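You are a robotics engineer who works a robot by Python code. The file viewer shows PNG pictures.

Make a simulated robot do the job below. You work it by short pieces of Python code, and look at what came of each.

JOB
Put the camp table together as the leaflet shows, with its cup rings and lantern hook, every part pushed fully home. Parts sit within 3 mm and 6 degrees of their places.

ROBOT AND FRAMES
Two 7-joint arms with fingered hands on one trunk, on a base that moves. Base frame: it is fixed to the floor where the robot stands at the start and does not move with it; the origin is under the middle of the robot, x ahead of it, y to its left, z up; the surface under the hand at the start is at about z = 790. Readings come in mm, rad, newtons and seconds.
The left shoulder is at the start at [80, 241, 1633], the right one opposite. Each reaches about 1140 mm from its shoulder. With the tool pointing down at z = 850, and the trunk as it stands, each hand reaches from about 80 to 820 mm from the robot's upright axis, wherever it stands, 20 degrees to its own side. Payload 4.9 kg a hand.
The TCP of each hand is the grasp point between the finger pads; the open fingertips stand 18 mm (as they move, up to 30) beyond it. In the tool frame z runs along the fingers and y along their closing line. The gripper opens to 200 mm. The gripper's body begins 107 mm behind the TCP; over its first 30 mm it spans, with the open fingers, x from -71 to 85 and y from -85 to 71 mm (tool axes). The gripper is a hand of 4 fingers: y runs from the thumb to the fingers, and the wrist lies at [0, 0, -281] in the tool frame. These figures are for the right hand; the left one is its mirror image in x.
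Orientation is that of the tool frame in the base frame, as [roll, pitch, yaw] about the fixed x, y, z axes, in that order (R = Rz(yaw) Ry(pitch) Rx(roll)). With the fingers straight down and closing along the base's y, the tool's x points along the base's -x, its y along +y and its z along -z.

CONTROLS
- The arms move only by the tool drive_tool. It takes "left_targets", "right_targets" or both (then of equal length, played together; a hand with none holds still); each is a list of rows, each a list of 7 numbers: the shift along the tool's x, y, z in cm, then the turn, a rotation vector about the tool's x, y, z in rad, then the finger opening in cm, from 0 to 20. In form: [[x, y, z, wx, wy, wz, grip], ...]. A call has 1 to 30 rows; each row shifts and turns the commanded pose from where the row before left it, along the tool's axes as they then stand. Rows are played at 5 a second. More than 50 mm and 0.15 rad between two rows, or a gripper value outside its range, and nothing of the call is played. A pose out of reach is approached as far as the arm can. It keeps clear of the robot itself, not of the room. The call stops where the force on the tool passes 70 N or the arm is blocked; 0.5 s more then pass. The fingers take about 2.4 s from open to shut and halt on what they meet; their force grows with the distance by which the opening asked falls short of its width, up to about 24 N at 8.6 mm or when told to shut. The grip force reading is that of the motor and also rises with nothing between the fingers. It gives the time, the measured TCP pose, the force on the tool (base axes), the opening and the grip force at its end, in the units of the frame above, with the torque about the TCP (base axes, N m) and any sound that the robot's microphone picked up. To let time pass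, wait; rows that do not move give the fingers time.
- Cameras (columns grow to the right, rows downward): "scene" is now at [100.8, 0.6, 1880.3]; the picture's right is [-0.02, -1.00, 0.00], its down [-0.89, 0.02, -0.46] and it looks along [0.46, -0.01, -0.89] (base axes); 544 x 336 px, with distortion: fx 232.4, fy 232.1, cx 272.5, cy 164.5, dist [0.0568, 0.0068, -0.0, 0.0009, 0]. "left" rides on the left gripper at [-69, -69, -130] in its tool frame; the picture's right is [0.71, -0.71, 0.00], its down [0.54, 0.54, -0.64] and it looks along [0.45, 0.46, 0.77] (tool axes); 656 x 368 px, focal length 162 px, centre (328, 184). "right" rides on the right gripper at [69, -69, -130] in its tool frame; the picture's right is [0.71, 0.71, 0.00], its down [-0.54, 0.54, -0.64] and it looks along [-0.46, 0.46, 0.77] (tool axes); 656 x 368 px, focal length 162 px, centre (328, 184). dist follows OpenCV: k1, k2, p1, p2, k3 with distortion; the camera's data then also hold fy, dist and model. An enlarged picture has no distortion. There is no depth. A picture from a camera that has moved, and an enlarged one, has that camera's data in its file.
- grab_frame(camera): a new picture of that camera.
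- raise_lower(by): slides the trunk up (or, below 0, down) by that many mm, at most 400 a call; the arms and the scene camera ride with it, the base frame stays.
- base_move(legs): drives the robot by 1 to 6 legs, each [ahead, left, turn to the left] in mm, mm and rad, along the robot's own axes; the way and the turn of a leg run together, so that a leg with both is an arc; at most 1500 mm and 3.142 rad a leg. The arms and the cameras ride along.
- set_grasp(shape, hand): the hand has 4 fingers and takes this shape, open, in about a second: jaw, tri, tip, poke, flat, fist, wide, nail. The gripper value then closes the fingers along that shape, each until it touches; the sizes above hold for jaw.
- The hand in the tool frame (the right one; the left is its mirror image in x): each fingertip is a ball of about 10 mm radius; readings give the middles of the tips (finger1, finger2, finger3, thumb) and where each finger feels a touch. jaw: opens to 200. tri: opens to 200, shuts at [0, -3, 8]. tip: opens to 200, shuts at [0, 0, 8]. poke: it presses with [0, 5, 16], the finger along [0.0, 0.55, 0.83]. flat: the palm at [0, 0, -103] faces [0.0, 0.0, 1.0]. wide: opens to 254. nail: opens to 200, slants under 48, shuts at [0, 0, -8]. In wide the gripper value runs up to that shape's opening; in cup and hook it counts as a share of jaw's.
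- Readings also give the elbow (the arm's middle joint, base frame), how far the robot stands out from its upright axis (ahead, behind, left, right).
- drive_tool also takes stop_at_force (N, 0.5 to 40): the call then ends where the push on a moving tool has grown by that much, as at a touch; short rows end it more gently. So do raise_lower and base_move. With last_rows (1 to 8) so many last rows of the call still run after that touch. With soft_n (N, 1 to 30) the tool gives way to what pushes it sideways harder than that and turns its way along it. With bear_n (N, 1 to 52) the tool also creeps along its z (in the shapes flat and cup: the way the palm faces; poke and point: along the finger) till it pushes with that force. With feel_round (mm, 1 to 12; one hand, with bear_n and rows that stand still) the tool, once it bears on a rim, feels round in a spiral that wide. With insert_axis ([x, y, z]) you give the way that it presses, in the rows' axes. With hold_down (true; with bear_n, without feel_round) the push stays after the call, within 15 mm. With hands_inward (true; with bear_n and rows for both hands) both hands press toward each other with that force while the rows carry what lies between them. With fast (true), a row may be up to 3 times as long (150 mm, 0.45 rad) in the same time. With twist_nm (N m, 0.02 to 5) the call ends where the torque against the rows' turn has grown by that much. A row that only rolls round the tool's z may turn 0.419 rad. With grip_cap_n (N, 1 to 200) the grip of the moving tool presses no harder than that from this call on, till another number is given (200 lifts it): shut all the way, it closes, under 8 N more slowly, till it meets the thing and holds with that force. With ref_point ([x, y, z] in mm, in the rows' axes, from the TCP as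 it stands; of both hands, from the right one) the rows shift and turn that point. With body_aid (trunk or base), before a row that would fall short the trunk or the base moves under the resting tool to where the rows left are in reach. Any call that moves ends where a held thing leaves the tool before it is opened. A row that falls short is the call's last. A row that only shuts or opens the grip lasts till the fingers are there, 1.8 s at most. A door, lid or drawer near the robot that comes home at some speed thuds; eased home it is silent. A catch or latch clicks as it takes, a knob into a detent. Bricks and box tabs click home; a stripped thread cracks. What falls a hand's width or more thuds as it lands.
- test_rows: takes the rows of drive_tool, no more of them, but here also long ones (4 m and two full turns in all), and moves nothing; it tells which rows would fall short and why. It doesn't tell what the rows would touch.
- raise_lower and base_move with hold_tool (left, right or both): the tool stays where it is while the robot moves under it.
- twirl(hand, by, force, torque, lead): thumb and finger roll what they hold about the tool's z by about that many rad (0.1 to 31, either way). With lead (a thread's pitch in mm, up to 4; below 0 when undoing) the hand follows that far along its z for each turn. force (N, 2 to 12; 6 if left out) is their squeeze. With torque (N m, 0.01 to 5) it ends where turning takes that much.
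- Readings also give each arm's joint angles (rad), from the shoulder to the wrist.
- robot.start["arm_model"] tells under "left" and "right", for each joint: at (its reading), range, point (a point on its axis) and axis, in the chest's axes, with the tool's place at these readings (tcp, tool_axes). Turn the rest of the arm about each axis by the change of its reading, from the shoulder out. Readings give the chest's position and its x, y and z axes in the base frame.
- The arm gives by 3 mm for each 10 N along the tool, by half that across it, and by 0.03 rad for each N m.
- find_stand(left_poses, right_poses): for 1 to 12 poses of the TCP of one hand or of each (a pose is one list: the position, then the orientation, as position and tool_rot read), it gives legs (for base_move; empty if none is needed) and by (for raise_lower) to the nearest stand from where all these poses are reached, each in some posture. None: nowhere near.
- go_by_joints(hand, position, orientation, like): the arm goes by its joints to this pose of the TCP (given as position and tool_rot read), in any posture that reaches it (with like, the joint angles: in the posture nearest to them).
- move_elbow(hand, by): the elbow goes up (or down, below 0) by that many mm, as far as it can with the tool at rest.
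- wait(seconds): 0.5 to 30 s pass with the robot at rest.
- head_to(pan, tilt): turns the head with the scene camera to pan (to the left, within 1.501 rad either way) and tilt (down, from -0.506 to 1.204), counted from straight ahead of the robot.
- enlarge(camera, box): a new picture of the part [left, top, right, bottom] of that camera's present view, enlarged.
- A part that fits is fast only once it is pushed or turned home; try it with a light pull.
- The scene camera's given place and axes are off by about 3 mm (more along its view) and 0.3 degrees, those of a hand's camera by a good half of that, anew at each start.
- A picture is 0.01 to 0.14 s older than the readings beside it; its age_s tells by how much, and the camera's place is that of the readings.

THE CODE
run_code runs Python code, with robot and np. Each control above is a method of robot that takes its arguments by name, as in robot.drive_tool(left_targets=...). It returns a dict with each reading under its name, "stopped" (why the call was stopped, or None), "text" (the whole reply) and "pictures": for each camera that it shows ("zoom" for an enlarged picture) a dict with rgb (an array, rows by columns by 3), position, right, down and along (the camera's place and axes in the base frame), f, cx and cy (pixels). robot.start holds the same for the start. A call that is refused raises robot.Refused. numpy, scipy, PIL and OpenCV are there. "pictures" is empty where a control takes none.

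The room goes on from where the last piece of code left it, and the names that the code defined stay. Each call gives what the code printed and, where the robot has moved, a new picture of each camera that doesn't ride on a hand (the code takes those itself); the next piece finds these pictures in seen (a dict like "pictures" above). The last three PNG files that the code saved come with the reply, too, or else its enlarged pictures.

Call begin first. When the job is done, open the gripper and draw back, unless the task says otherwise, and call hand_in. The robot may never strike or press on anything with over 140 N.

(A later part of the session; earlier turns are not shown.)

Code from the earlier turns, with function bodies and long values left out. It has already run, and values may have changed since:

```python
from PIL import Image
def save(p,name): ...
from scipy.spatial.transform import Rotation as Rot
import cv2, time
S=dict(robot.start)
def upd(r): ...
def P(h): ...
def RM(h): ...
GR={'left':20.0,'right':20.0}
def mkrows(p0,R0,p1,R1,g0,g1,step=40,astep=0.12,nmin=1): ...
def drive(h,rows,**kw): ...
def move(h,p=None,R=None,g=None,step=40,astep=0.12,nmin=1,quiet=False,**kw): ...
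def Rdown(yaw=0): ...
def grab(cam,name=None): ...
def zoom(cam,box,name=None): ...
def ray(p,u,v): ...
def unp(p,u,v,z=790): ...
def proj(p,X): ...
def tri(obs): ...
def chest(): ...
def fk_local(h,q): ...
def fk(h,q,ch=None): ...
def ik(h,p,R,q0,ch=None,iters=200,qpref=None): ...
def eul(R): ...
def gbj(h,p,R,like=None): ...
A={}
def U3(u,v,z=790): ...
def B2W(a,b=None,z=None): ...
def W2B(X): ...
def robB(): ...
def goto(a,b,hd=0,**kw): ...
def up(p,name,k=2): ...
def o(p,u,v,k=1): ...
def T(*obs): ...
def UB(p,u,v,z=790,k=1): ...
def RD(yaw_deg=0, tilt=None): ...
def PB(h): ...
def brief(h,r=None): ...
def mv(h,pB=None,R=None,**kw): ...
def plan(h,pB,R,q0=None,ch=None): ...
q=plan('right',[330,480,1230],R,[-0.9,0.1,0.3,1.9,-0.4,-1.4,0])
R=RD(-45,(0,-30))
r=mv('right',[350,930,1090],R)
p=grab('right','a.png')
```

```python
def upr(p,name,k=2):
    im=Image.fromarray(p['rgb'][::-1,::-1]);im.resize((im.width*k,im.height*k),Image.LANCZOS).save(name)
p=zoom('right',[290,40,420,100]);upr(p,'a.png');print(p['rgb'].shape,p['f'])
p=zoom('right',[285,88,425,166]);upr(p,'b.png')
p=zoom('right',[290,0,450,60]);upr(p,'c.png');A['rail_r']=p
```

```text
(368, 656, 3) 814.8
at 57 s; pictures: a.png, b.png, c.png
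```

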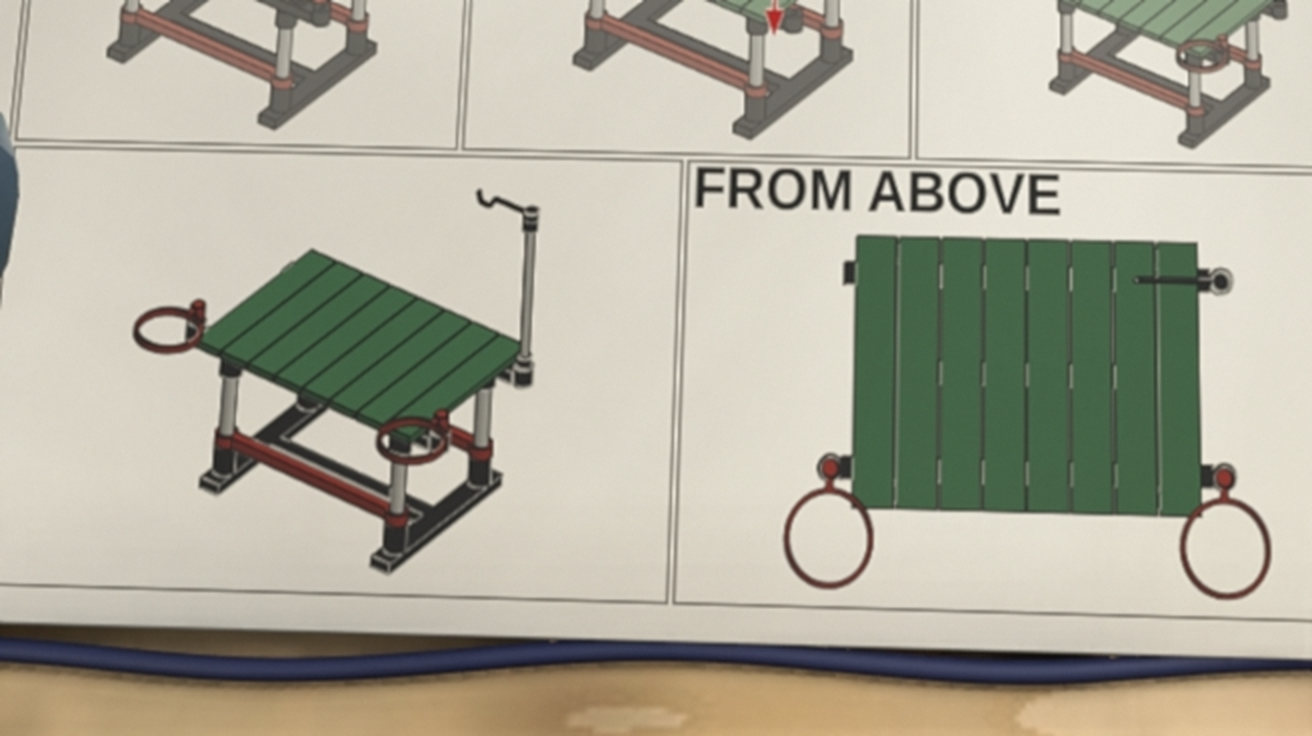

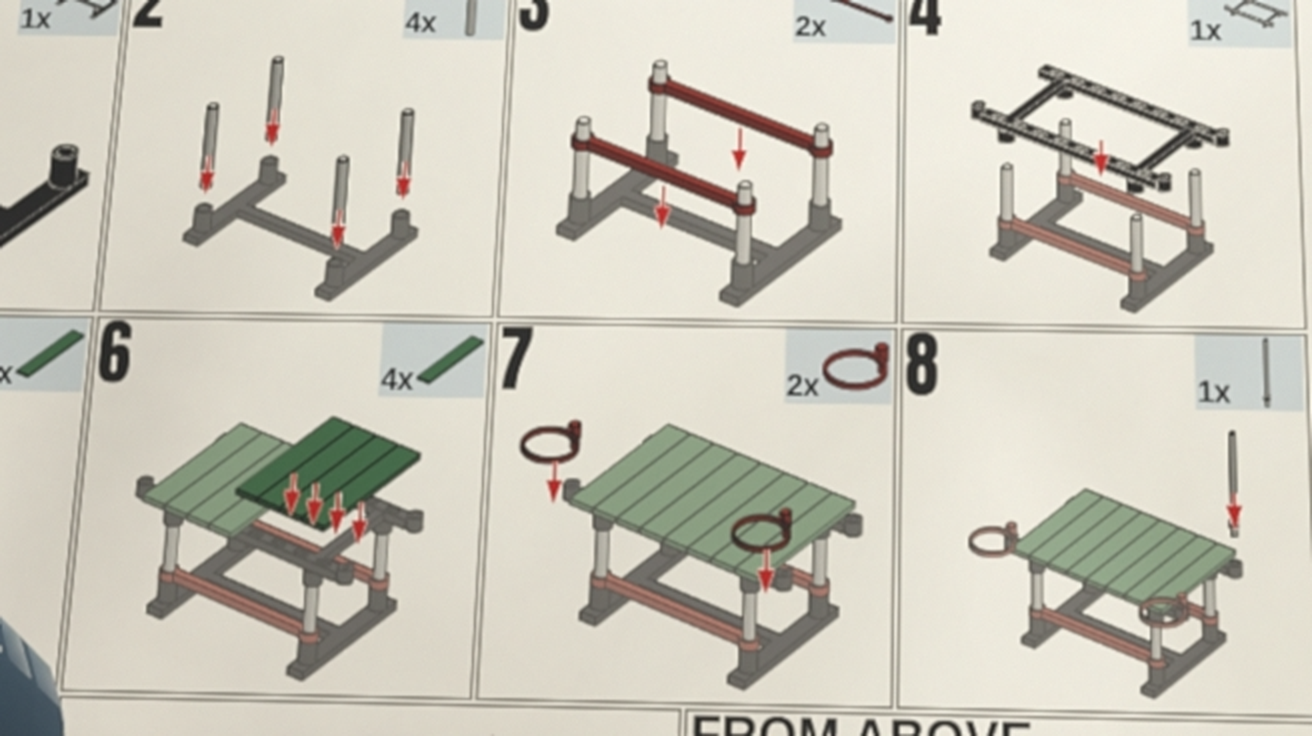

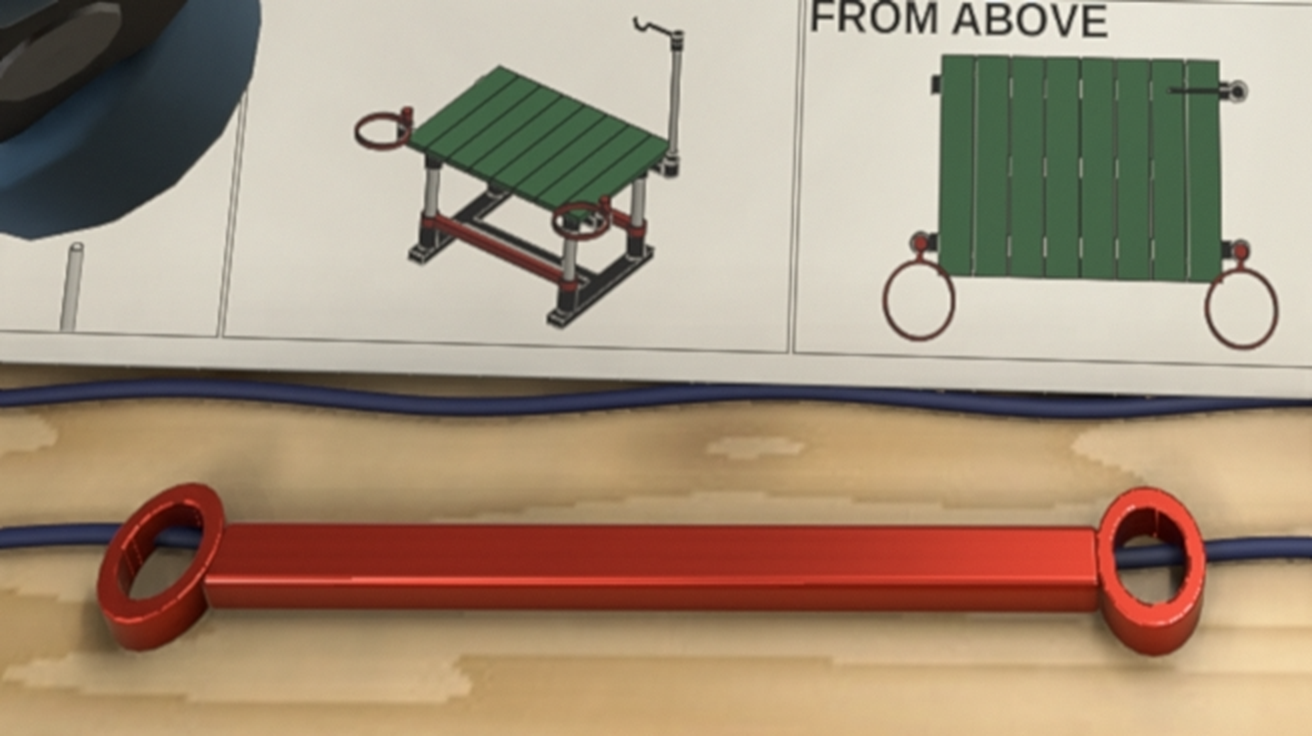

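```python
r=mv('right',[430,560,1200],RD(-20))
print(S['right_joint angles'],W2B(S['right_elbow']))
q=plan('right',[480,520,1180],RD(-20),[0.2,0.3,0,1.7,0,-1.8,-1.0])
try: r=gbj('right',B2W([480,520,1180]),RD(-20),q)
except robot.Refused as e: print(e)
```

```text
right B [ 432.6  559.7 1201.3] yaw,tb,ta [-19.63   0.02   0.11] F [0.  0.5 0.9] T [ 0.01 -0.03 -0.03] w 200.0 gf 0.1 stop None
[1.857, -0.431, -1.3, 2.033, -0.435, -1.881, -1.957] [ 114.38353087  815.14554398 1393.        ]
q [ 0.27  0.07  0.02  1.85 -0.   -1.92 -1.52] err 0.0 0.0 elbow [  95.  638. 1359.] wrist [ 480.  520. 1461.]
right B [ 481.   519.2 1181. ] yaw,tb,ta [-20.09   0.29  -0.3 ] F [ 0.4  0.4 -0.4] T [-0.02  0.02 -0.02] w 200.0 gf 0.1 stop None
[0.347, 0.065, -0.061, 1.855, -0.002, -1.922, -1.513] [269.5, 581.5, 1359.2]
at 66 s; pictures: scene
```

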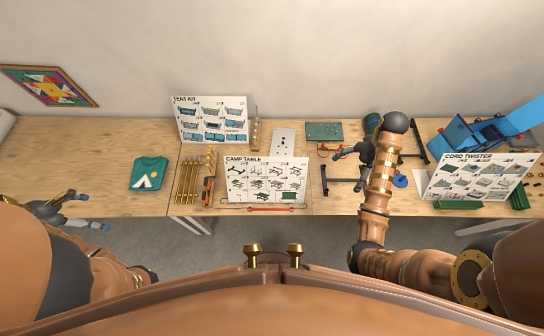

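```python
def grip(h,g,n=1,**kw):
    r=drive(h,[[0,0,0,0,0,0,float(g)]]*n,**kw);return r
def shape(h,s):
    r=upd(robot.set_grasp(shape=s,hand=h));GR[h]=20.0;return r
ims=[];ims2=[]
for s in('jaw','tri','tip','nail'):
    shape('right',s)
    for g in (6,2):
        grip('right',g,2); print(s,g,S['right_gripper_width'],S['right_fingertips'],S['right_finger_force'])
    ims.append(grab('right')['rgb']); ims2.append(zoom('scene',[320,110,420,200])['rgb'])
Image.fromarray(np.vstack([np.hstack(ims[:2]),np.hstack(ims[2:])])).save('a.png')
Image.fromarray(np.vstack([np.hstack(ims2[:2]),np.hstack(ims2[2:])])).save('b.png')
```

```text
jaw 6 59.3 [[36.2, 0.1, 6.7], [-0.1, 37.8, 6.3], [-36.9, 0.0, 7.0], [0.5, -39.5, 7.2]] 0.0
jaw 2 21.3 [[11.9, -0.3, 3.5], [-0.1, 11.2, 2.9], [-10.7, -1.6, 3.1], [0.2, -13.1, 4.1]] 0.1
tri 6 59.0 [[38.9, -0.1, 8.6], [-0.1, 38.8, 7.5], [-39.6, -0.1, 8.8], [-0.2, -39.7, 8.3]] 0.1
tri 2 20.8 [[17.4, -0.5, 7.2], [0.3, 17.1, 6.6], [-17.6, -0.6, 6.6], [0.0, -18.4, 6.8]] 0.2
tip 6 59.6 [[144.1, -0.1, -9.7], [-0.1, 39.4, 8.1], [-145.0, 0.0, -12.6], [-0.3, -38.8, 7.9]] 0.1
tip 2 20.3 [[145.9, 0.2, -13.0], [0.3, 18.8, 7.5], [-143.9, 0.2, -10.7], [0.5, -19.9, 8.0]] 0.1
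nail 6 57.3 [[142.2, -0.5, -10.7], [-0.2, 36.1, -1.7], [-143.3, -0.1, -11.9], [0.1, -37.9, 0.5]] 0.1
nail 2 20.8 [[144.4, 0.6, -12.1], [-0.4, 17.3, -9.0], [-143.3, -0.1, -11.9], [0.2, -20.5, -9.4]] 0.0
at 89 s; pictures: scene, a.png, b.png
```

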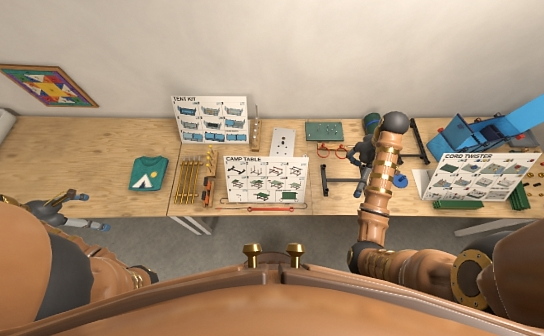

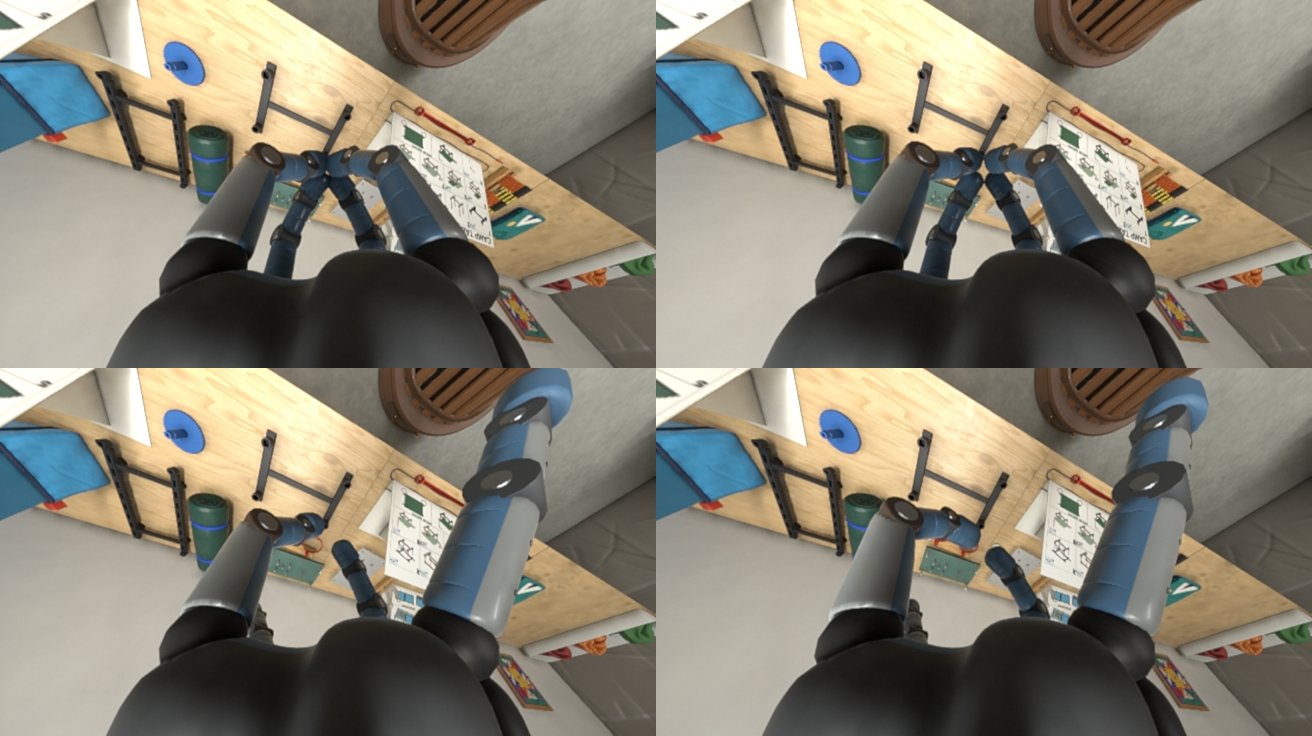

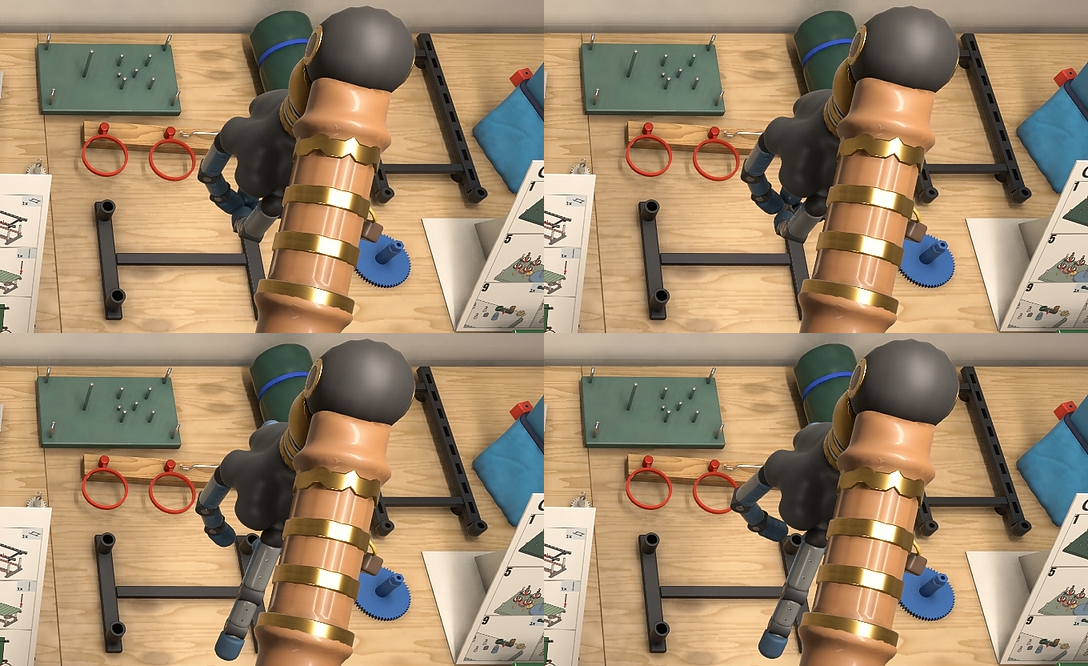

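```python
shape('right','jaw')
r=goto(0,560)
def snap(h,box=None):
    p=grab(h) if box is None else zoom(h,box)
    p=dict(p);p['hand']=h;p['tp']=P(h).copy();p['tR']=RM(h).copy();return p
CAL={'right':[],'left':[]}
BOX=[170,0,486,178]
r=mv('right',[570,400,1050],RD(-20))
for yaw,pos,tl in((-20,[570,420,1000],None),(30,[570,420,1000],None),(80,[560,400,1000],None),(-70,[570,420,1000],None)):
    r=mv('right',pos,RD(yaw,tl)); upd(robot.wait(seconds=0.5)); print(S['right_joint angles'])
    CAL['right'].append(snap('right',BOX))
ims=[c['rgb'] for c in CAL['right']]
Image.fromarray(np.vstack([np.hstack(ims[:2]),np.hstack(ims[2:4])])).save('a.png')
```

```text
base [ -1.161 551.183  -0.015] None
right B [ 568.   401.3 1050.6] yaw,tb,ta [-19.92  -0.07   0.01] F [-0.3  0.1  0.3] T [-0.   -0.03  0.02] w 199.8 gf 0.1 stop None
right B [571.3 420.2 998.8] yaw,tb,ta [-19.92   0.07  -0.01] F [ 0.4  0.7 -0.1] T [-0.02 -0.06  0.03] w 199.8 gf 0.1 stop None
[0.03, 0.136, -0.297, 1.337, 0.04, -1.466, -0.974]
right B [ 571.3  420.7 1000. ] yaw,tb,ta [29.89 -0.02 -0.16] F [-0.5 -0.   0.8] T [ 0.02  0.01 -0.01] w 199.8 gf 0.0 stop None
[0.084, 0.136, -0.361, 1.342, 0.047, -1.47, -1.831]
right B [ 559.4  399.9 1001. ] yaw,tb,ta [80.42  0.2   0.38] F [-0.2  0.4 -0.1] T [-0.02 -0.01  0.  ] w 199.8 gf 0.0 stop None
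[0.171, 0.103, -0.396, 1.381, 0.049, -1.477, -2.763]
right B [ 570.9  419.6 1000.4] yaw,tb,ta [-70.28  -0.34  -0.18] F [-0.4 -0.5  0.5] T [0.01 0.01 0.03] w 199.8 gf 0.0 stop None
[-0.024, 0.127, -0.234, 1.346, 0.024, -1.464, -0.106]
at 107 s; pictures: scene, a.png
```

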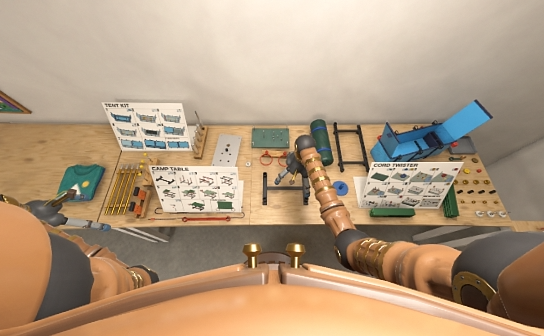

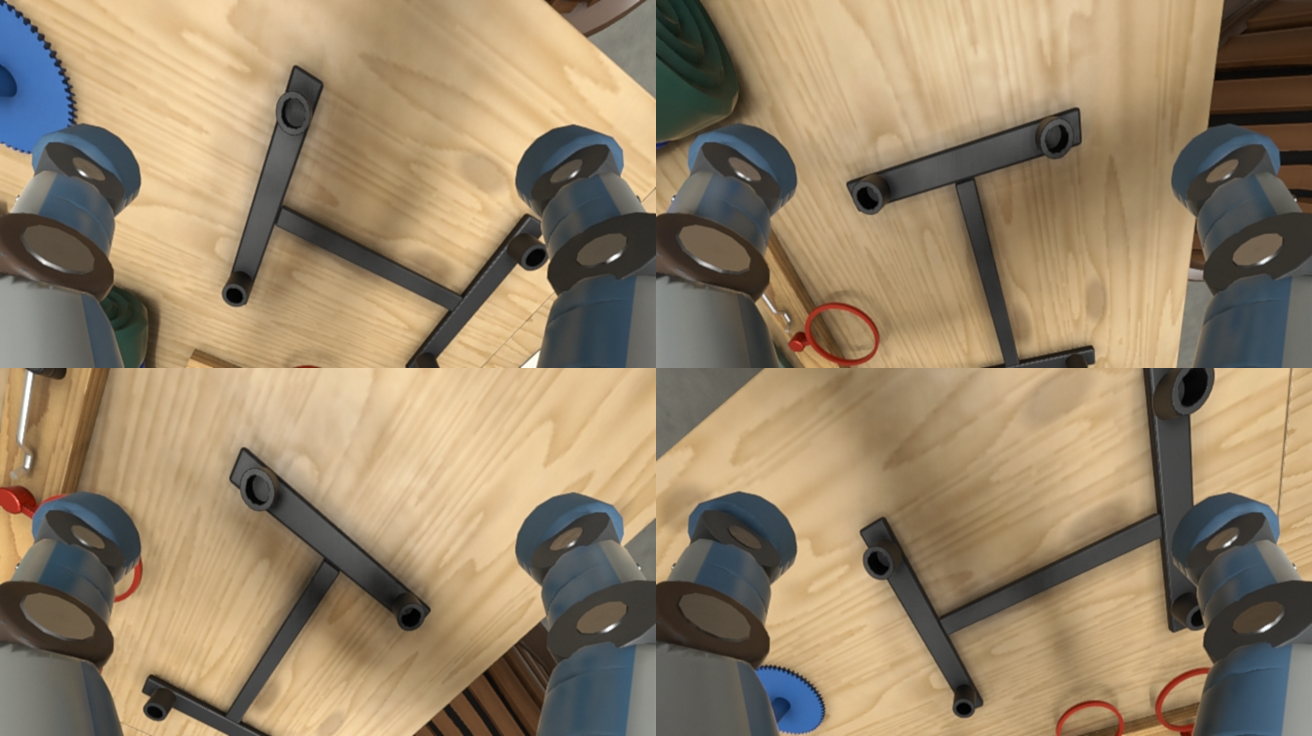

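```python
for yaw,pos,tl in((-120,[540,420,1000],None),(-170,[540,420,1000],None),(-170,[530,440,920],None),(-100,[540,440,920],None),(-30,[560,450,920],None),(40,[540,440,920],None),(-20,[560,420,960],(0,-15))):
    r=mv('right',pos,RD(yaw,tl)); upd(robot.wait(seconds=0.5))
    CAL['right'].append(snap('right',BOX))
def ortho(p,z,ar,br,res=0.5):
    na=int((ar[1]-ar[0])/res);nb=int((br[1]-br[0])/res)
    aa=ar[1]-res*np.arange(na);bb=br[1]-res*np.arange(nb)
    Ag,Bg=np.meshgrid(aa,bb,indexing='ij')
    X=B2W(np.stack([Ag.ravel(),Bg.ravel(),np.full(Ag.size,z)],1))
    uv=proj(p,X).astype(np.float32).reshape(na,nb,2)
    front=((X-p['position'])@p['along']).reshape(na,nb)>0
    uv[~front]=-10
    return cv2.remap(np.ascontiguousarray(p['rgb']),uv[...,0],uv[...,1],cv2.INTER_CUBIC)
os_=[ortho(c,790,(390,760),(250,700),1.2) for c in CAL['right']]
os_.append(os_[0]*0)
Image.fromarray(np.vstack([np.hstack(os_[i:i+4]) for i in(0,4,8)])).save('a.png')
```

```text
right B [ 538.5  420.3 1001.6] yaw,tb,ta [-120.13    0.26    0.08] F [ 0.6 -0.1  0.8] T [ 0.04 -0.03  0.03] w 199.8 gf 0.1 stop None
right B [542.  420.7 999.7] yaw,tb,ta [-170.26   -0.03   -0.2 ] F [-0.6  0.1  0.5] T [ 0.01 -0.01  0.02] w 199.8 gf 0.0 stop None
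right B [526.9 438.7 918.3] yaw,tb,ta [-169.97   -0.03    0.16] F [-0.3 -0.2  0.9] T [-0.02  0.02  0.04] w 199.8 gf 0.1 stop None
right B [541.5 441.1 919.3] yaw,tb,ta [-99.9   -0.16   0.03] F [ 0.1 -0.3 -1.1] T [-0.01 -0.01  0.01] w 199.8 gf 0.0 stop None
right B [560.5 449.2 920.2] yaw,tb,ta [-29.66   0.33  -0.12] F [ 0.1  0.3 -0.3] T [ 0.03 -0.   -0.02] w 199.8 gf 0.0 stop None
right B [540.4 441.3 919. ] yaw,tb,ta [40.26  0.11 -0.14] F [ 0.   0.  -0.2] T [-0.    0.01 -0.01] w 199.8 gf 0.0 stop None
right B [560.1 420.6 959.7] yaw,tb,ta [-20.04 -15.25   0.26] F [0.1 0.1 0.3] T [0.02 0.04 0.  ] w 199.8 gf 0.0 stop None
at 125 s; pictures: scene, a.png
```

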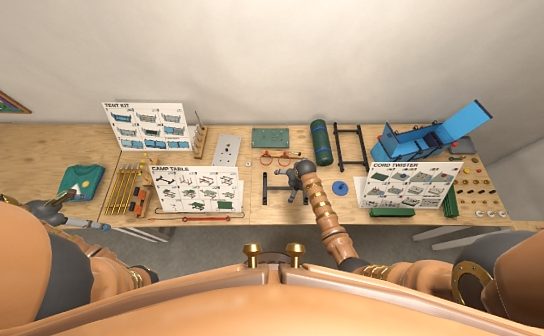

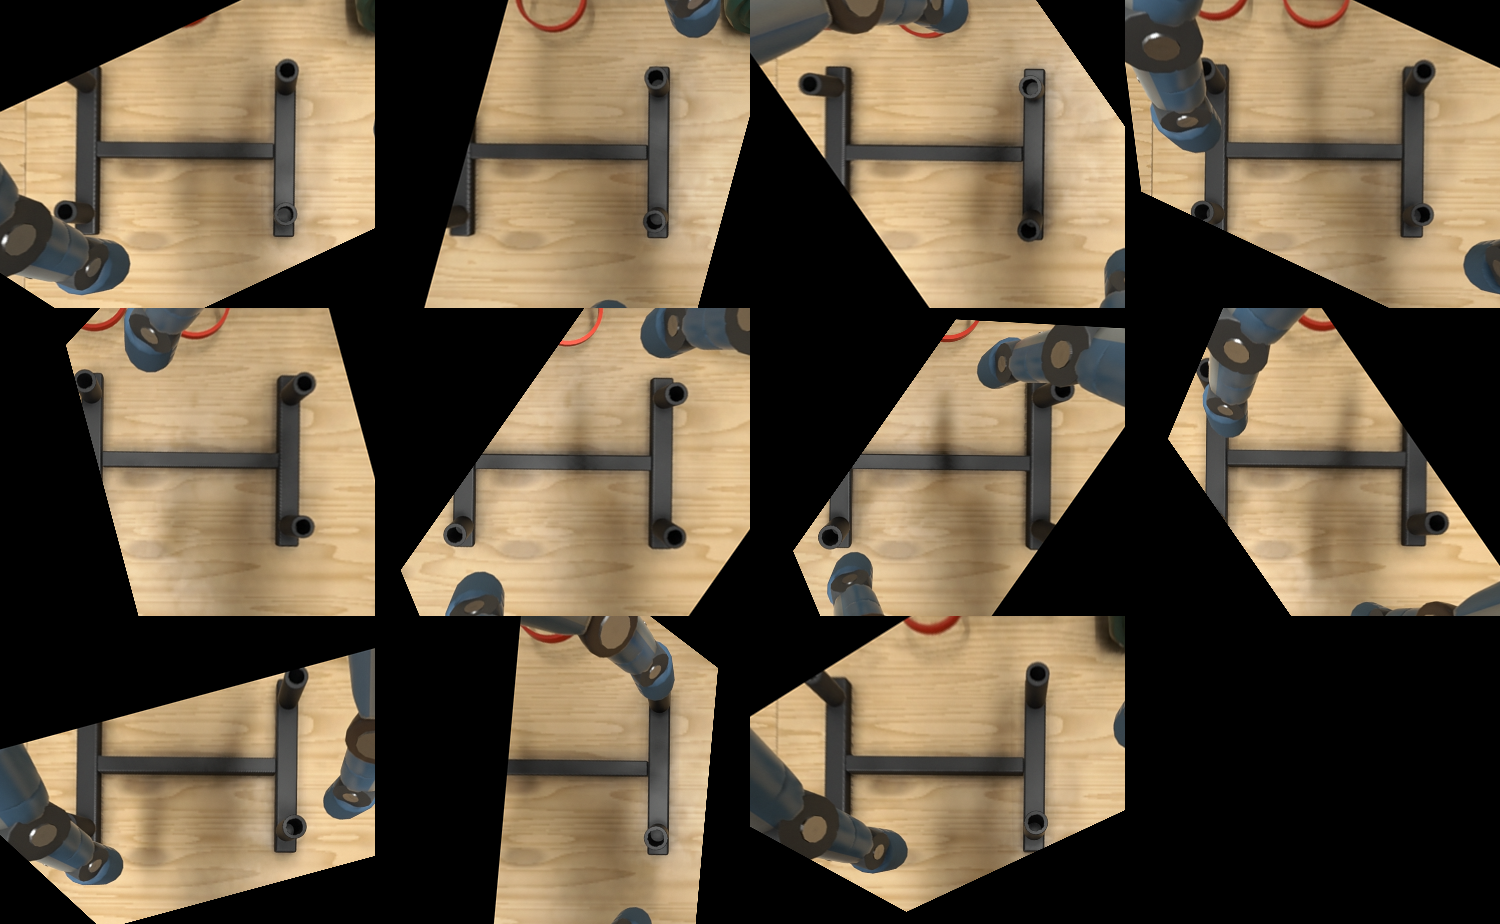

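```python
from scipy.optimize import least_squares
from scipy import ndimage as ndi
CORR={'right':np.zeros(6),'left':np.zeros(6)}
def cc(p,x=None):
    # corrected camera: x = rotation vec (tool axes), translation (tool axes)
    if 'raw' in p: p=p['raw']
    x=CORR[p['hand']] if x is None else x
    R=p['tR'];dR=R@Rot.from_rotvec(x[:3]).as_matrix()@R.T
    q=dict(p);q['raw']=p
    for k in('right','down','along'): q[k]=dR@np.array(p[k])
    q['position']=np.array(p['position'])+R@x[3:6]
    return q
def woodprep(im):
    f=im.astype(np.float32);R_,G_,B_=f[...,0],f[...,1],f[...,2]
    m=(R_>110)&(G_>0.68*R_)&(G_<0.93*R_)&(B_<0.9*G_)&(B_>0.35*R_)
    m=ndi.binary_erosion(m,iterations=6)
    g=np.log(B_+G_+1);hp=cv2.GaussianBlur(g,(0,0),1.2)-cv2.GaussianBlur(g,(0,0),6)
    return hp,m
def matches(views,ar,br,z=790,res=0.6,half=30,sr=14):
    pr=[woodprep(ortho(v,z,ar,br,res)) for v in views];out=[]
    H,Wd=pr[0][0].shape
    for i in range(len(views)):
        for j in range(i+1,len(views)):
            for y in range(half+sr,H-half-sr,36):
                for x in range(half+sr,Wd-half-sr,36):
                    if not pr[i][1][y-half:y+half,x-half:x+half].all(): continue
                    if not pr[j][1][y-half-5:y+half+5,x-half-5:x+half+5].all(): continue
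                    c=cv2.matchTemplate(pr[j][0][y-half-sr:y+half+sr,x-half-sr:x+half+sr],pr[i][0][y-half:y+half,x-half:x+half],cv2.TM_CCOEFF_NORMED)
                    iy,ix=np.unravel_index(c.argmax(),c.shape)
                    if c.max()<0.75 or min(iy,ix)==0 or max(iy,ix)==2*sr: continue
                    cxx=2*c[iy,ix]-c[iy,ix-1]-c[iy,ix+1];cyy=2*c[iy,ix]-c[iy-1,ix]-c[iy+1,ix]
                    if min(cxx,cyy)<0.008: continue
                    dx=ix-sr+0.5*(c[iy,ix+1]-c[iy,ix-1])/cxx;dy=iy-sr+0.5*(c[iy+1,ix]-c[iy-1,ix])/cyy
                    Xi=B2W(ar[1]-res*y,br[1]-res*x,z);Xj=B2W(ar[1]-res*(y+dy),br[1]-res*(x+dx),z)
                    out.append((i,j,*proj(views[i],Xi),*proj(views[j],Xj)))
    return np.array(out)
def unpN(p,uv,z):
    d=np.outer((uv[:,0]-p['cx'])/p['f'],p['right'])+np.outer((uv[:,1]-p['cy'])/p['f'],p['down'])+p['along']
    return p['position']+d*((z-p['position'][2])/d[:,2])[:,None]
def calib(views,M):
    def f(x):
        vs=[cc(v,x[:6]) for v in views];Xa=np.zeros((len(M),3));Xb=Xa.copy()
        for k,v in enumerate(vs):
            s=M[:,0]==k
            if s.any(): Xa[s]=unpN(v,M[s,2:4],x[6])
            s=M[:,1]==k
            if s.any(): Xb[s]=unpN(v,M[s,4:6],x[6])
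        return (Xa-Xb)[:,:2].ravel()
    x0=np.r_[np.zeros(6),790.]
    s=least_squares(f,x0,loss='soft_l1',f_scale=0.4,x_scale=[.003]*3+[1]*4)
    print('before',np.median(np.abs(f(x0))),'after',np.median(np.abs(s.fun)),np.degrees(s.x[:3]).round(3),s.x[3:].round(2))
    r=s.fun.reshape(-1,2)
    for k in range(len(views)):
        e=np.vstack([r[M[:,0]==k],-r[M[:,1]==k]]);print(k,len(e),np.median(e,0).round(2) if len(e) else None,end=' | ')
    print();return s.x
M=matches(CAL['right'],(390,760),(250,700));print(M.shape)
x=calib(CAL['right'],M)
```

```text
(900, 6)
before 0.7545390259949158 after 0.42931490005020123 [-0.269 -0.19  -0.827] [  0.97  -2.33   2.46 786.14]
0 197 [0.48 0.98] | 1 198 [-0.    0.02] | 2 167 [-0.23 -0.43] | 3 192 [-0.52 -0.82] | 4 210 [ 0.41 -0.06] | 5 202 [0.24 1.26] | 6 147 [-0.21 -0.02] | 7 137 [-0.21 -0.1 ] | 8 89 [0.26 0.25] | 9 114 [-0.39 -0.09] | 10 147 [ 0.03 -0.01] |
at 125 s; pictures: none, as the robot has not moved
```

```python
pa=snap('right');pb=snap('right',BOX);pc=snap('right',[274,40,383,101])
for q in(pa,pb,pc): print(q['f'],q['cx'],q['cy'],q['position'],q['along'],q['rgb'].shape)
c=W2B(unp(pc,328,184,790));print(c)
def sh(p,d):
    q=dict(p);q['cx']=p['cx']-d;q['cy']=p['cy']-d;return q
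for d in(0,0.5):
    ims=[cv2.cvtColor(ortho(sh(q,d),790,(c[0]-40,c[0]+40),(c[1]-50,c[1]+50),0.25),cv2.COLOR_RGB2GRAY).astype(np.float32) for q in(pa,pb,pc)]
    for k in(0,1):
        wm=np.eye(2,3,dtype=np.float32)
        _,wm=cv2.findTransformECC(cv2.GaussianBlur(ims[2],(0,0),4),cv2.GaussianBlur(ims[k],(0,0),3),wm,cv2.MOTION_TRANSLATION)
        print(d,k,wm[:,2]*0.25)
for i in range(4):
    upd(robot.wait(seconds=0.5));print(S['right_position'],S['right_tool_rot'],grab('right')['along'])
print(RM('right').T@(pa['position']-P('right')))
```

```text
161.5 328.0 184.0 [ 530.3  235.9 1060.5] [ 0.8111  0.0487 -0.5828] (368, 656, 3)
333.8 328.0 380.4 [ 530.3  235.9 1060.5] [ 0.8111  0.0487 -0.5828] (368, 656, 3)
971.8 325.0 867.1 [ 530.3  235.9 1060.5] [ 0.8111  0.0487 -0.5828] (368, 656, 3)
[537.55782618 391.04277112 790.        ]
0 0 [-0.30078155  0.00778301]
0 1 [-0.37064463  0.16556937]
0.5 0 [-1.0395643  -0.15878451]
0.5 1 [-0.6287546   0.10052542]
[655.8, 242.9, 959.4] [3.042, 0.248, 2.492] [ 0.811  0.049 -0.583]
[655.8, 242.8, 959.4] [3.042, 0.248, 2.492] [ 0.811   0.049  -0.5829]
[655.8, 242.8, 959.4] [3.042, 0.248, 2.492] [ 0.8111  0.049  -0.5829]
[655.8, 242.8, 959.4] [3.042, 0.248, 2.492] [ 0.811  0.049 -0.583]
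[  68.0193924   -68.9195705  -129.00591095]
at 128 s; pictures: scene, 120_zoom.png, 121_zoom.png
```

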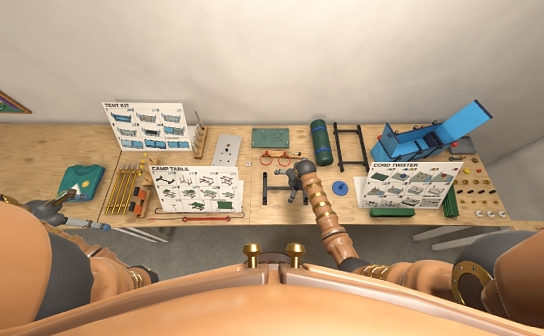

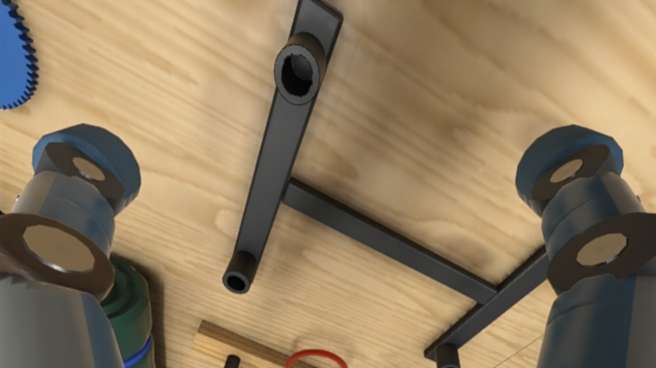

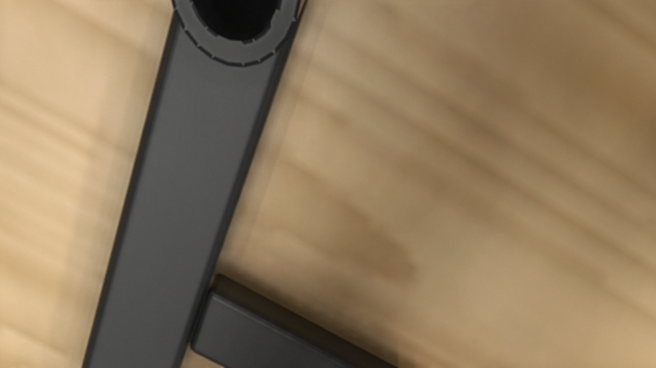

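```python
def calib2(views,M,sp=0.4,sr=0.0015,z0=790,zs=10):
    n=len(views)
    def f(x):
        Xa=np.zeros((len(M),3));Xb=Xa.copy()
        for k,v in enumerate(views):
            e=x[7+6*k:13+6*k].copy()
            e[3:]+=np.cross(e[:3],v['tR'].T@(v['position']-v['tp']))
            w=cc(v,x[:6]+e)
            s=M[:,0]==k
            if s.any(): Xa[s]=unpN(w,M[s,2:4],x[6])
            s=M[:,1]==k
            if s.any(): Xb[s]=unpN(w,M[s,4:6],x[6])
        r=(Xa-Xb)[:,:2].ravel()/0.5
        r=np.sign(r)*np.sqrt(2*(np.sqrt(1+r*r)-1))
        return np.r_[r,x[:3]/0.004,x[3:6]/1.5,(x[6]-z0)/zs,(x[7:].reshape(n,6)/([sr]*3+[sp]*3)).ravel()]
    x0=np.r_[np.zeros(6),790.,np.zeros(6*n)]
    s=least_squares(f,x0,x_scale=[.003]*3+[1]*4+([.002]*3+[.5]*3)*n)
    cov=np.linalg.inv(s.jac.T@s.jac);sd=np.sqrt(np.diag(cov))
    print('res',np.median(np.abs(s.fun[:2*len(M)]))*0.5,'rot',np.degrees(s.x[:3]).round(3),np.degrees(sd[:3]).round(3),'t,z',s.x[3:7].round(2),sd[3:7].round(2))
    print(np.c_[np.degrees(s.x[7:].reshape(n,6)[:,:3]),s.x[7:].reshape(n,6)[:,3:]].round(2))
    return s.x
x=calib2(CAL['right'],M)
```

```text
res 0.07308375370323145 rot [-0.163  0.032 -0.232] [0.041 0.042 0.176] t,z [  0.41  -1.07   0.37 788.07] [0.36 0.37 1.16 1.37]
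[[ 0.1  -0.04  0.01 -0.06 -0.46  0.58]
 [-0.05  0.03  0.11  0.06 -0.07  0.09]
 [-0.06 -0.06 -0.02 -0.38  0.46  0.16]
 [-0.05  0.06 -0.05  0.36  0.23 -0.16]
 [ 0.07 -0.01 -0.   -0.11 -0.15 -0.08]
 [-0.09 -0.03 -0.05 -0.15  0.79 -0.03]
 [ 0.01  0.02 -0.05  0.32 -0.36  0.36]
 [ 0.    0.04 -0.05  0.6   0.15 -0.08]
 [ 0.01  0.04 -0.03  0.02 -0.25 -0.18]
 [-0.01 -0.03 -0.   -0.33  0.02 -0.13]
 [ 0.03 -0.02  0.09 -0.31 -0.44 -0.5 ]]
at 128 s; pictures: none, as the robot has not moved
```

```python
CORR['right']=x[:6].copy()
r=mv('right',[520,380,1170],RD(-20))
r=mv('right',[450,60,1190],RD(-20)); print(S['right_joint angles'])
print(PB('left'),S['left_joint angles'])
q=plan('left',[520,850,1200],RD(20),[0.2,0.3,0,1.7,0,-1.8,1.0])
r=mv('left',[400,1150,1200],RD(20)); print(S['left_joint angles'])
try: r=gbj('left',B2W([520,850,1200]),RD(20),q)
except robot.Refused as e: print(e)
```

```text
right B [ 521.3  380.8 1171.1] yaw,tb,ta [-20.37   0.04   0.05] F [ 0.1 -0.1  1.3] T [-0.06 -0.01  0.  ] w 199.8 gf 0.0 stop None
right B [ 448.5   59.6 1190.6] yaw,tb,ta [-20.14   0.05  -0.14] F [-0.5 -0.6 -0.3] T [ 0.01 -0.02  0.  ] w 199.8 gf 0.0 stop None
[0.492, 0.023, 0.096, 1.927, -0.005, -1.95, -1.822]
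[ 285.92710131 1253.39855702 1199.2       ] [1.747, 0.166, -0.653, 1.817, 0.112, -1.946, 0.506]
q [ 0.16  0.02 -0.02  1.95  0.   -1.97  1.79] err 0.0 0.0 elbow [ 127.  801. 1358.] wrist [ 520.  850. 1481.]
left B [ 401.3 1146.6 1202.8] yaw,tb,ta [19.8  -0.24  0.18] F [ 0.2 -0.4  0.3] T [-0.01 -0.01  0.01] w 199.9 gf 0.1 stop None
[1.499, 0.103, -0.696, 1.892, 0.073, -1.963, 1.15]
left B [ 519.9  850.2 1200.9] yaw,tb,ta [19.86 -0.07 -0.01] F [ 0.1 -0.4 -0.3] T [-0.03  0.01 -0.01] w 199.9 gf 0.1 stop None
[0.557, 0.007, -0.417, 1.974, 0.005, -1.977, 1.794] [347.1, 733.3, 1358.1]
at 140 s; pictures: scene
```

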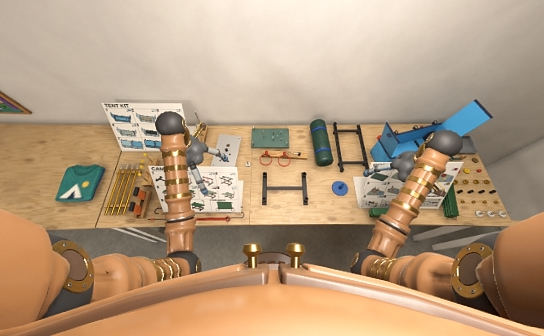

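```python
r=mv('left',[570,500,1170],RD(20))
for yaw,pos,tl in((20,[570,500,1000],None),(-30,[570,500,1000],None),(70,[570,490,1000],None),(120,[540,480,1000],None),(170,[540,480,1000],None),(170,[530,460,920],None),(100,[540,460,920],None),(30,[560,470,920],None),(-30,[540,470,920],None),(20,[560,500,960],(0,-15))):
    r=mv('left',pos,RD(yaw,tl)); upd(robot.wait(seconds=0.5)); print(S['left_joint angles'])
    CAL['left'].append(snap('left',BOX))
ML=matches(CAL['left'],(390,760),(250,700));print(ML.shape)
xl=calib2(CAL['left'],ML)
os_=[ortho(c,790,(390,760),(250,700),1.2) for c in CAL['left']]
os_+= [os_[0]*0]*2
Image.fromarray(np.vstack([np.hstack(os_[i:i+4]) for i in(0,4,8)])).save('a.png')
```

```text
left B [ 572.1  498.  1169. ] yaw,tb,ta [20.03  0.03  0.09] F [-0.3 -0.6  0.1] T [-0.02  0.02  0.  ] w 199.9 gf 0.1 stop None
left B [ 568.5  499.9 1001.7] yaw,tb,ta [19.92  0.27  0.06] F [ 0.1 -1.1 -0.1] T [-0.01  0.03  0.01] w 199.9 gf 0.2 stop None
[-0.052, 0.335, -0.71, 1.14, 0.218, -1.398, 2.627]
left B [570.2 501.  998.6] yaw,tb,ta [-30.06  -0.17  -0.06] F [-0.4 -0.1  0.6] T [-0.03  0.01 -0.03] w 199.9 gf 0.1 stop None
[0.044, 0.372, -0.88, 1.133, 0.286, -1.379, 1.805]
left B [ 570.7  489.7 1000.2] yaw,tb,ta [70.05  0.23  0.14] F [ 0.3 -0.3  0.6] T [-0.01 -0.02  0.  ] w 199.9 gf 0.0 stop None
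[-1.23, 0.487, 1.182, 1.112, -0.461, -1.339, 3.014]
left B [ 553.   485.8 1000.3] yaw,tb,ta [100.53   0.08  -0.37] F [ 0.3 -0.3  0.3] T [ 0.01 -0.02 -0.02] w 199.9 gf 0.1 stop None
[-1.016, 1.232, 2.496, 1.168, -1.539, -0.602, 2.995]
left B [ 552.1  485.  1001.8] yaw,tb,ta [100.53  -0.03  -0.34] F [-1.   0.8 -0.2] T [ 0.01  0.03 -0.01] w 199.9 gf 0.1 stop None
[-1.002, 1.248, 2.524, 1.176, -1.566, -0.581, 2.988]
left B [ 550.7  485.1 1001.5] yaw,tb,ta [101.05   0.01  -0.7 ] F [-0.3  0.2 -0.3] T [ 0.03 -0.03 -0.02] w 199.9 gf 0.0 stop None
[-0.998, 1.25, 2.529, 1.178, -1.553, -0.579, 2.981]
left B [548.7 482.6 992.4] yaw,tb,ta [100.99  -0.38  -0.57] F [-0.3 -0.5  0.8] T [ 0.    0.03 -0.02] w 199.9 gf 0.1 stop None
[-0.979, 1.243, 2.562, 1.152, -1.593, -0.541, 2.998]
left B [562.8 470.3 920. ] yaw,tb,ta [29.77  0.35  0.04] F [-0.6 -0.2  0.1] T [-0.02 -0.03  0.01] w 199.9 gf 0.0 stop None
[-1.025, 0.89, 2.082, 0.724, -1.372, -0.763, 2.135]
left B [538.8 470.3 919.7] yaw,tb,ta [-30.46  -0.07   0.  ] F [-0.   0.4 -0.5] T [-0.01 -0.    0.01] w 199.9 gf 0.1 stop None
[-1.127, 0.883, 2.087, 0.84, -1.255, -0.78, 1.025]
left B [559.  499.9 961.1] yaw,tb,ta [ 20.42 -14.88  -0.49] F [-0.6  0.3 -0.6] T [0.01 0.   0.01] w 199.9 gf 0.1 stop None
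[-1.309, 0.974, 2.25, 1.199, -0.941, -0.567, 1.518]
(1093, 6)
res 0.07247972826874421 rot [ 0.068 -0.03  -0.087] [0.048 0.053 0.188] t,z [  0.03   0.88   0.26 792.71] [0.44 0.43 1.2  1.55]
[[-0.02  0.12 -0.03  0.7   0.72  0.15]
 [ 0.01 -0.04  0.04 -0.56  0.29  0.02]
 [-0.09 -0.1  -0.02 -0.48  0.07 -0.65]
 [ 0.04  0.02  0.05 -0.46  0.19  0.19]
 [ 0.08 -0.08  0.01 -0.18 -1.01  0.98]
 [-0.01  0.06  0.03  0.77 -0.6  -0.47]
 [-0.1  -0.02  0.02  0.24  1.16  0.28]
 [-0.01 -0.03 -0.08 -0.35  0.33 -0.57]
 [ 0.05  0.03  0.01  0.11 -0.42  0.21]
 [ 0.08  0.06 -0.04  0.2  -0.66 -0.13]]
at 166 s; pictures: scene, a.png
```

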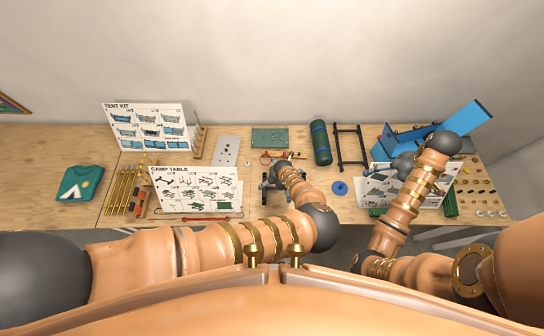

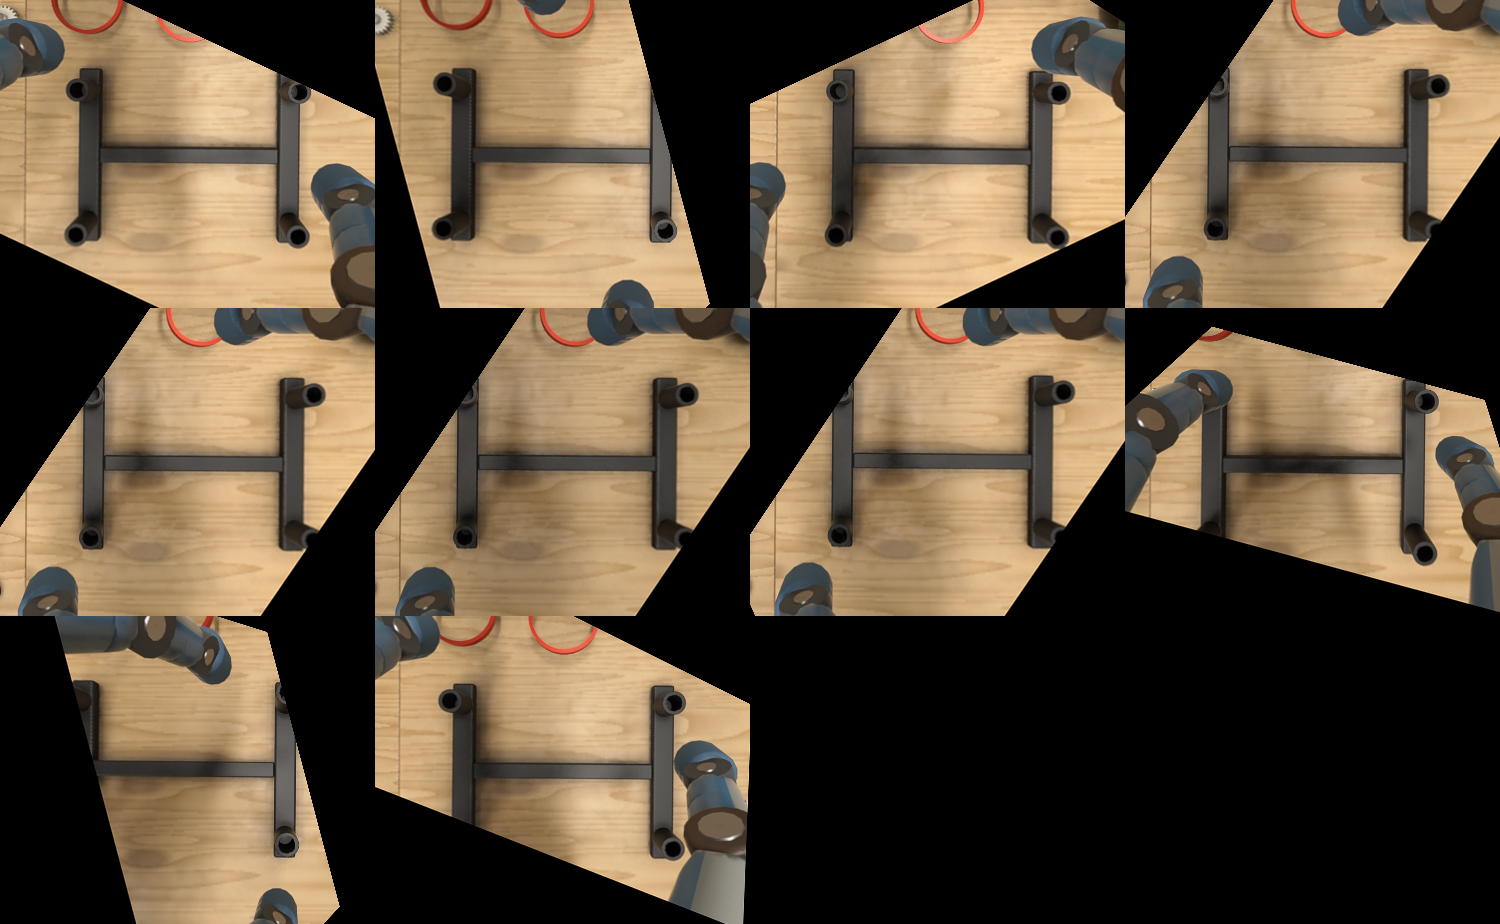

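```python
CORR['left']=xl[:6].copy()
def test(h,pB,R):
    rows=mkrows(P(h),RM(h),B2W(pB),R,GR[h],GR[h],400,1.0)
    r=robot.test_rows(**{h+'_targets':rows}); print(r['text']); return r
r=test('left',[560,560,1180],RD(-30)); print(r.keys())
r=mv('left',[560,520,1160],RD(-30)); print(S['left_joint angles'],W2B(S['left_elbow']))
r=mv('left',[520,700,1200],RD(-45)); print(S['left_joint angles'],W2B(S['left_elbow']))
q=plan('left',[520,800,1190],RD(-45),[0.2,0.3,0,1.7,0,-1.8,0.5])
try: r=gbj('left',B2W([520,800,1190]),RD(-45),q)
except robot.Refused as e: print(e)
```

```text
every row is in reach
left fingertips at the last pose, as now bent (base frame): [[773.0, 295.0, 1171.0], [778.0, 450.0, 1171.0], [623.0, 455.0, 1171.0], [618.0, 300.0, 1171.0]]
dict_keys(['stopped', 'text', 'every row is in reach', 'left fingertips at the last pose, as now bent (base frame)', 'pictures'])
left B [ 559.4  519.1 1157.2] yaw,tb,ta [-30.23   0.23   0.17] F [-0.1 -0.6 -0.1] T [ 0.   -0.01 -0.01] w 199.9 gf 0.1 stop None
[-1.388, 1.107, 1.95, 1.6, -1.07, -1.25, 0.668] [ 188.83211774  411.79179364 1590.3       ]
left B [ 522.7  699.4 1201.8] yaw,tb,ta [-44.55  -0.06  -0.02] F [ 0.2 -0.4  0. ] T [-0.01 -0.02 -0.02] w 199.9 gf 0.0 stop None
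[-1.339, 0.995, 1.96, 1.957, -0.888, -1.478, 0.038] [ 198.8535209   446.40265146 1546.2       ]
q [ 0.12  0.   -0.08  1.94  0.   -1.95  0.76] err 0.0 0.0 elbow [ 121.  791. 1358.] wrist [ 520.  800. 1471.]
left B [ 519.9  800.8 1191.3] yaw,tb,ta [-45.07   0.18   0.23] F [-0.8 -0.1  0.8] T [ 0.02 -0.    0.  ] w 199.9 gf 0.0 stop None
[-0.222, -0.005, 0.248, 1.958, -0.002, -1.957, 0.77] [344.2, 730.7, 1356.1]
at 178 s; pictures: scene
```

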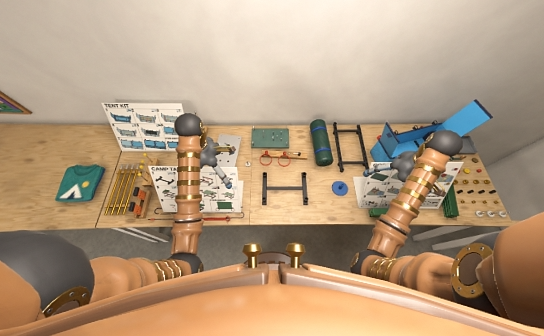

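```python
from PIL import ImageDraw
from scipy.optimize import minimize
def og(p,z,ar,br,res=0.25,tick=10,gain=1.0,marks=None):
    im=ortho(p,z,ar,br,res)
    if gain!=1: im=(255*(im/255.)**(1/gain)).astype(np.uint8)
    I=Image.fromarray(im);d=ImageDraw.Draw(I)
    for a in np.arange(np.ceil(ar[0]/tick)*tick,ar[1],tick):
        y=(ar[1]-a)/res;d.line([0,y,8,y],fill=(0,0,255));d.text((10,y-5),'%g'%a,fill=(0,0,255))
    for b in np.arange(np.ceil(br[0]/tick)*tick,br[1],tick):
        x=(br[1]-b)/res;d.line([x,0,x,8],fill=(0,0,255));d.text((x-9,10),'%g'%b,fill=(0,0,255))
    for m in marks or []:
        x=(br[1]-m[1])/res;y=(ar[1]-m[0])/res
        d.line([x-4,y,x+4,y],fill=(0,255,0));d.line([x,y-4,x,y+4],fill=(0,255,0))
        for r_ in m[2:]: d.ellipse([x-r_/res,y-r_/res,x+r_/res,y+r_/res],outline=(0,255,0))
    return np.array(I)
def sheet(ims,name,n=4):
    h=max(i.shape[0] for i in ims);w=max(i.shape[1] for i in ims);n=min(n,len(ims))
    rows=(len(ims)+n-1)//n;O=np.zeros((rows*h,n*w,3),np.uint8)
    for k,i in enumerate(ims): O[k//n*h:k//n*h+i.shape[0],k%n*w:k%n*w+i.shape[1]]=i
    Image.fromarray(O).save(name)
def samp(p,XB,img=None):
    uv=proj(p,B2W(XB));img=p['rgb'].astype(np.float32).mean(2) if img is None else img
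    return ndi.map_coordinates(img,[uv[:,1],uv[:,0]],order=1,cval=np.nan)
vs=[cc(v) for v in CAL['right']]
sheet([og(v,830,(490,550),(330,390),0.17,gain=1.8) for v in vs],'a.png')
```

```text
at 178 s; pictures: a.png
```

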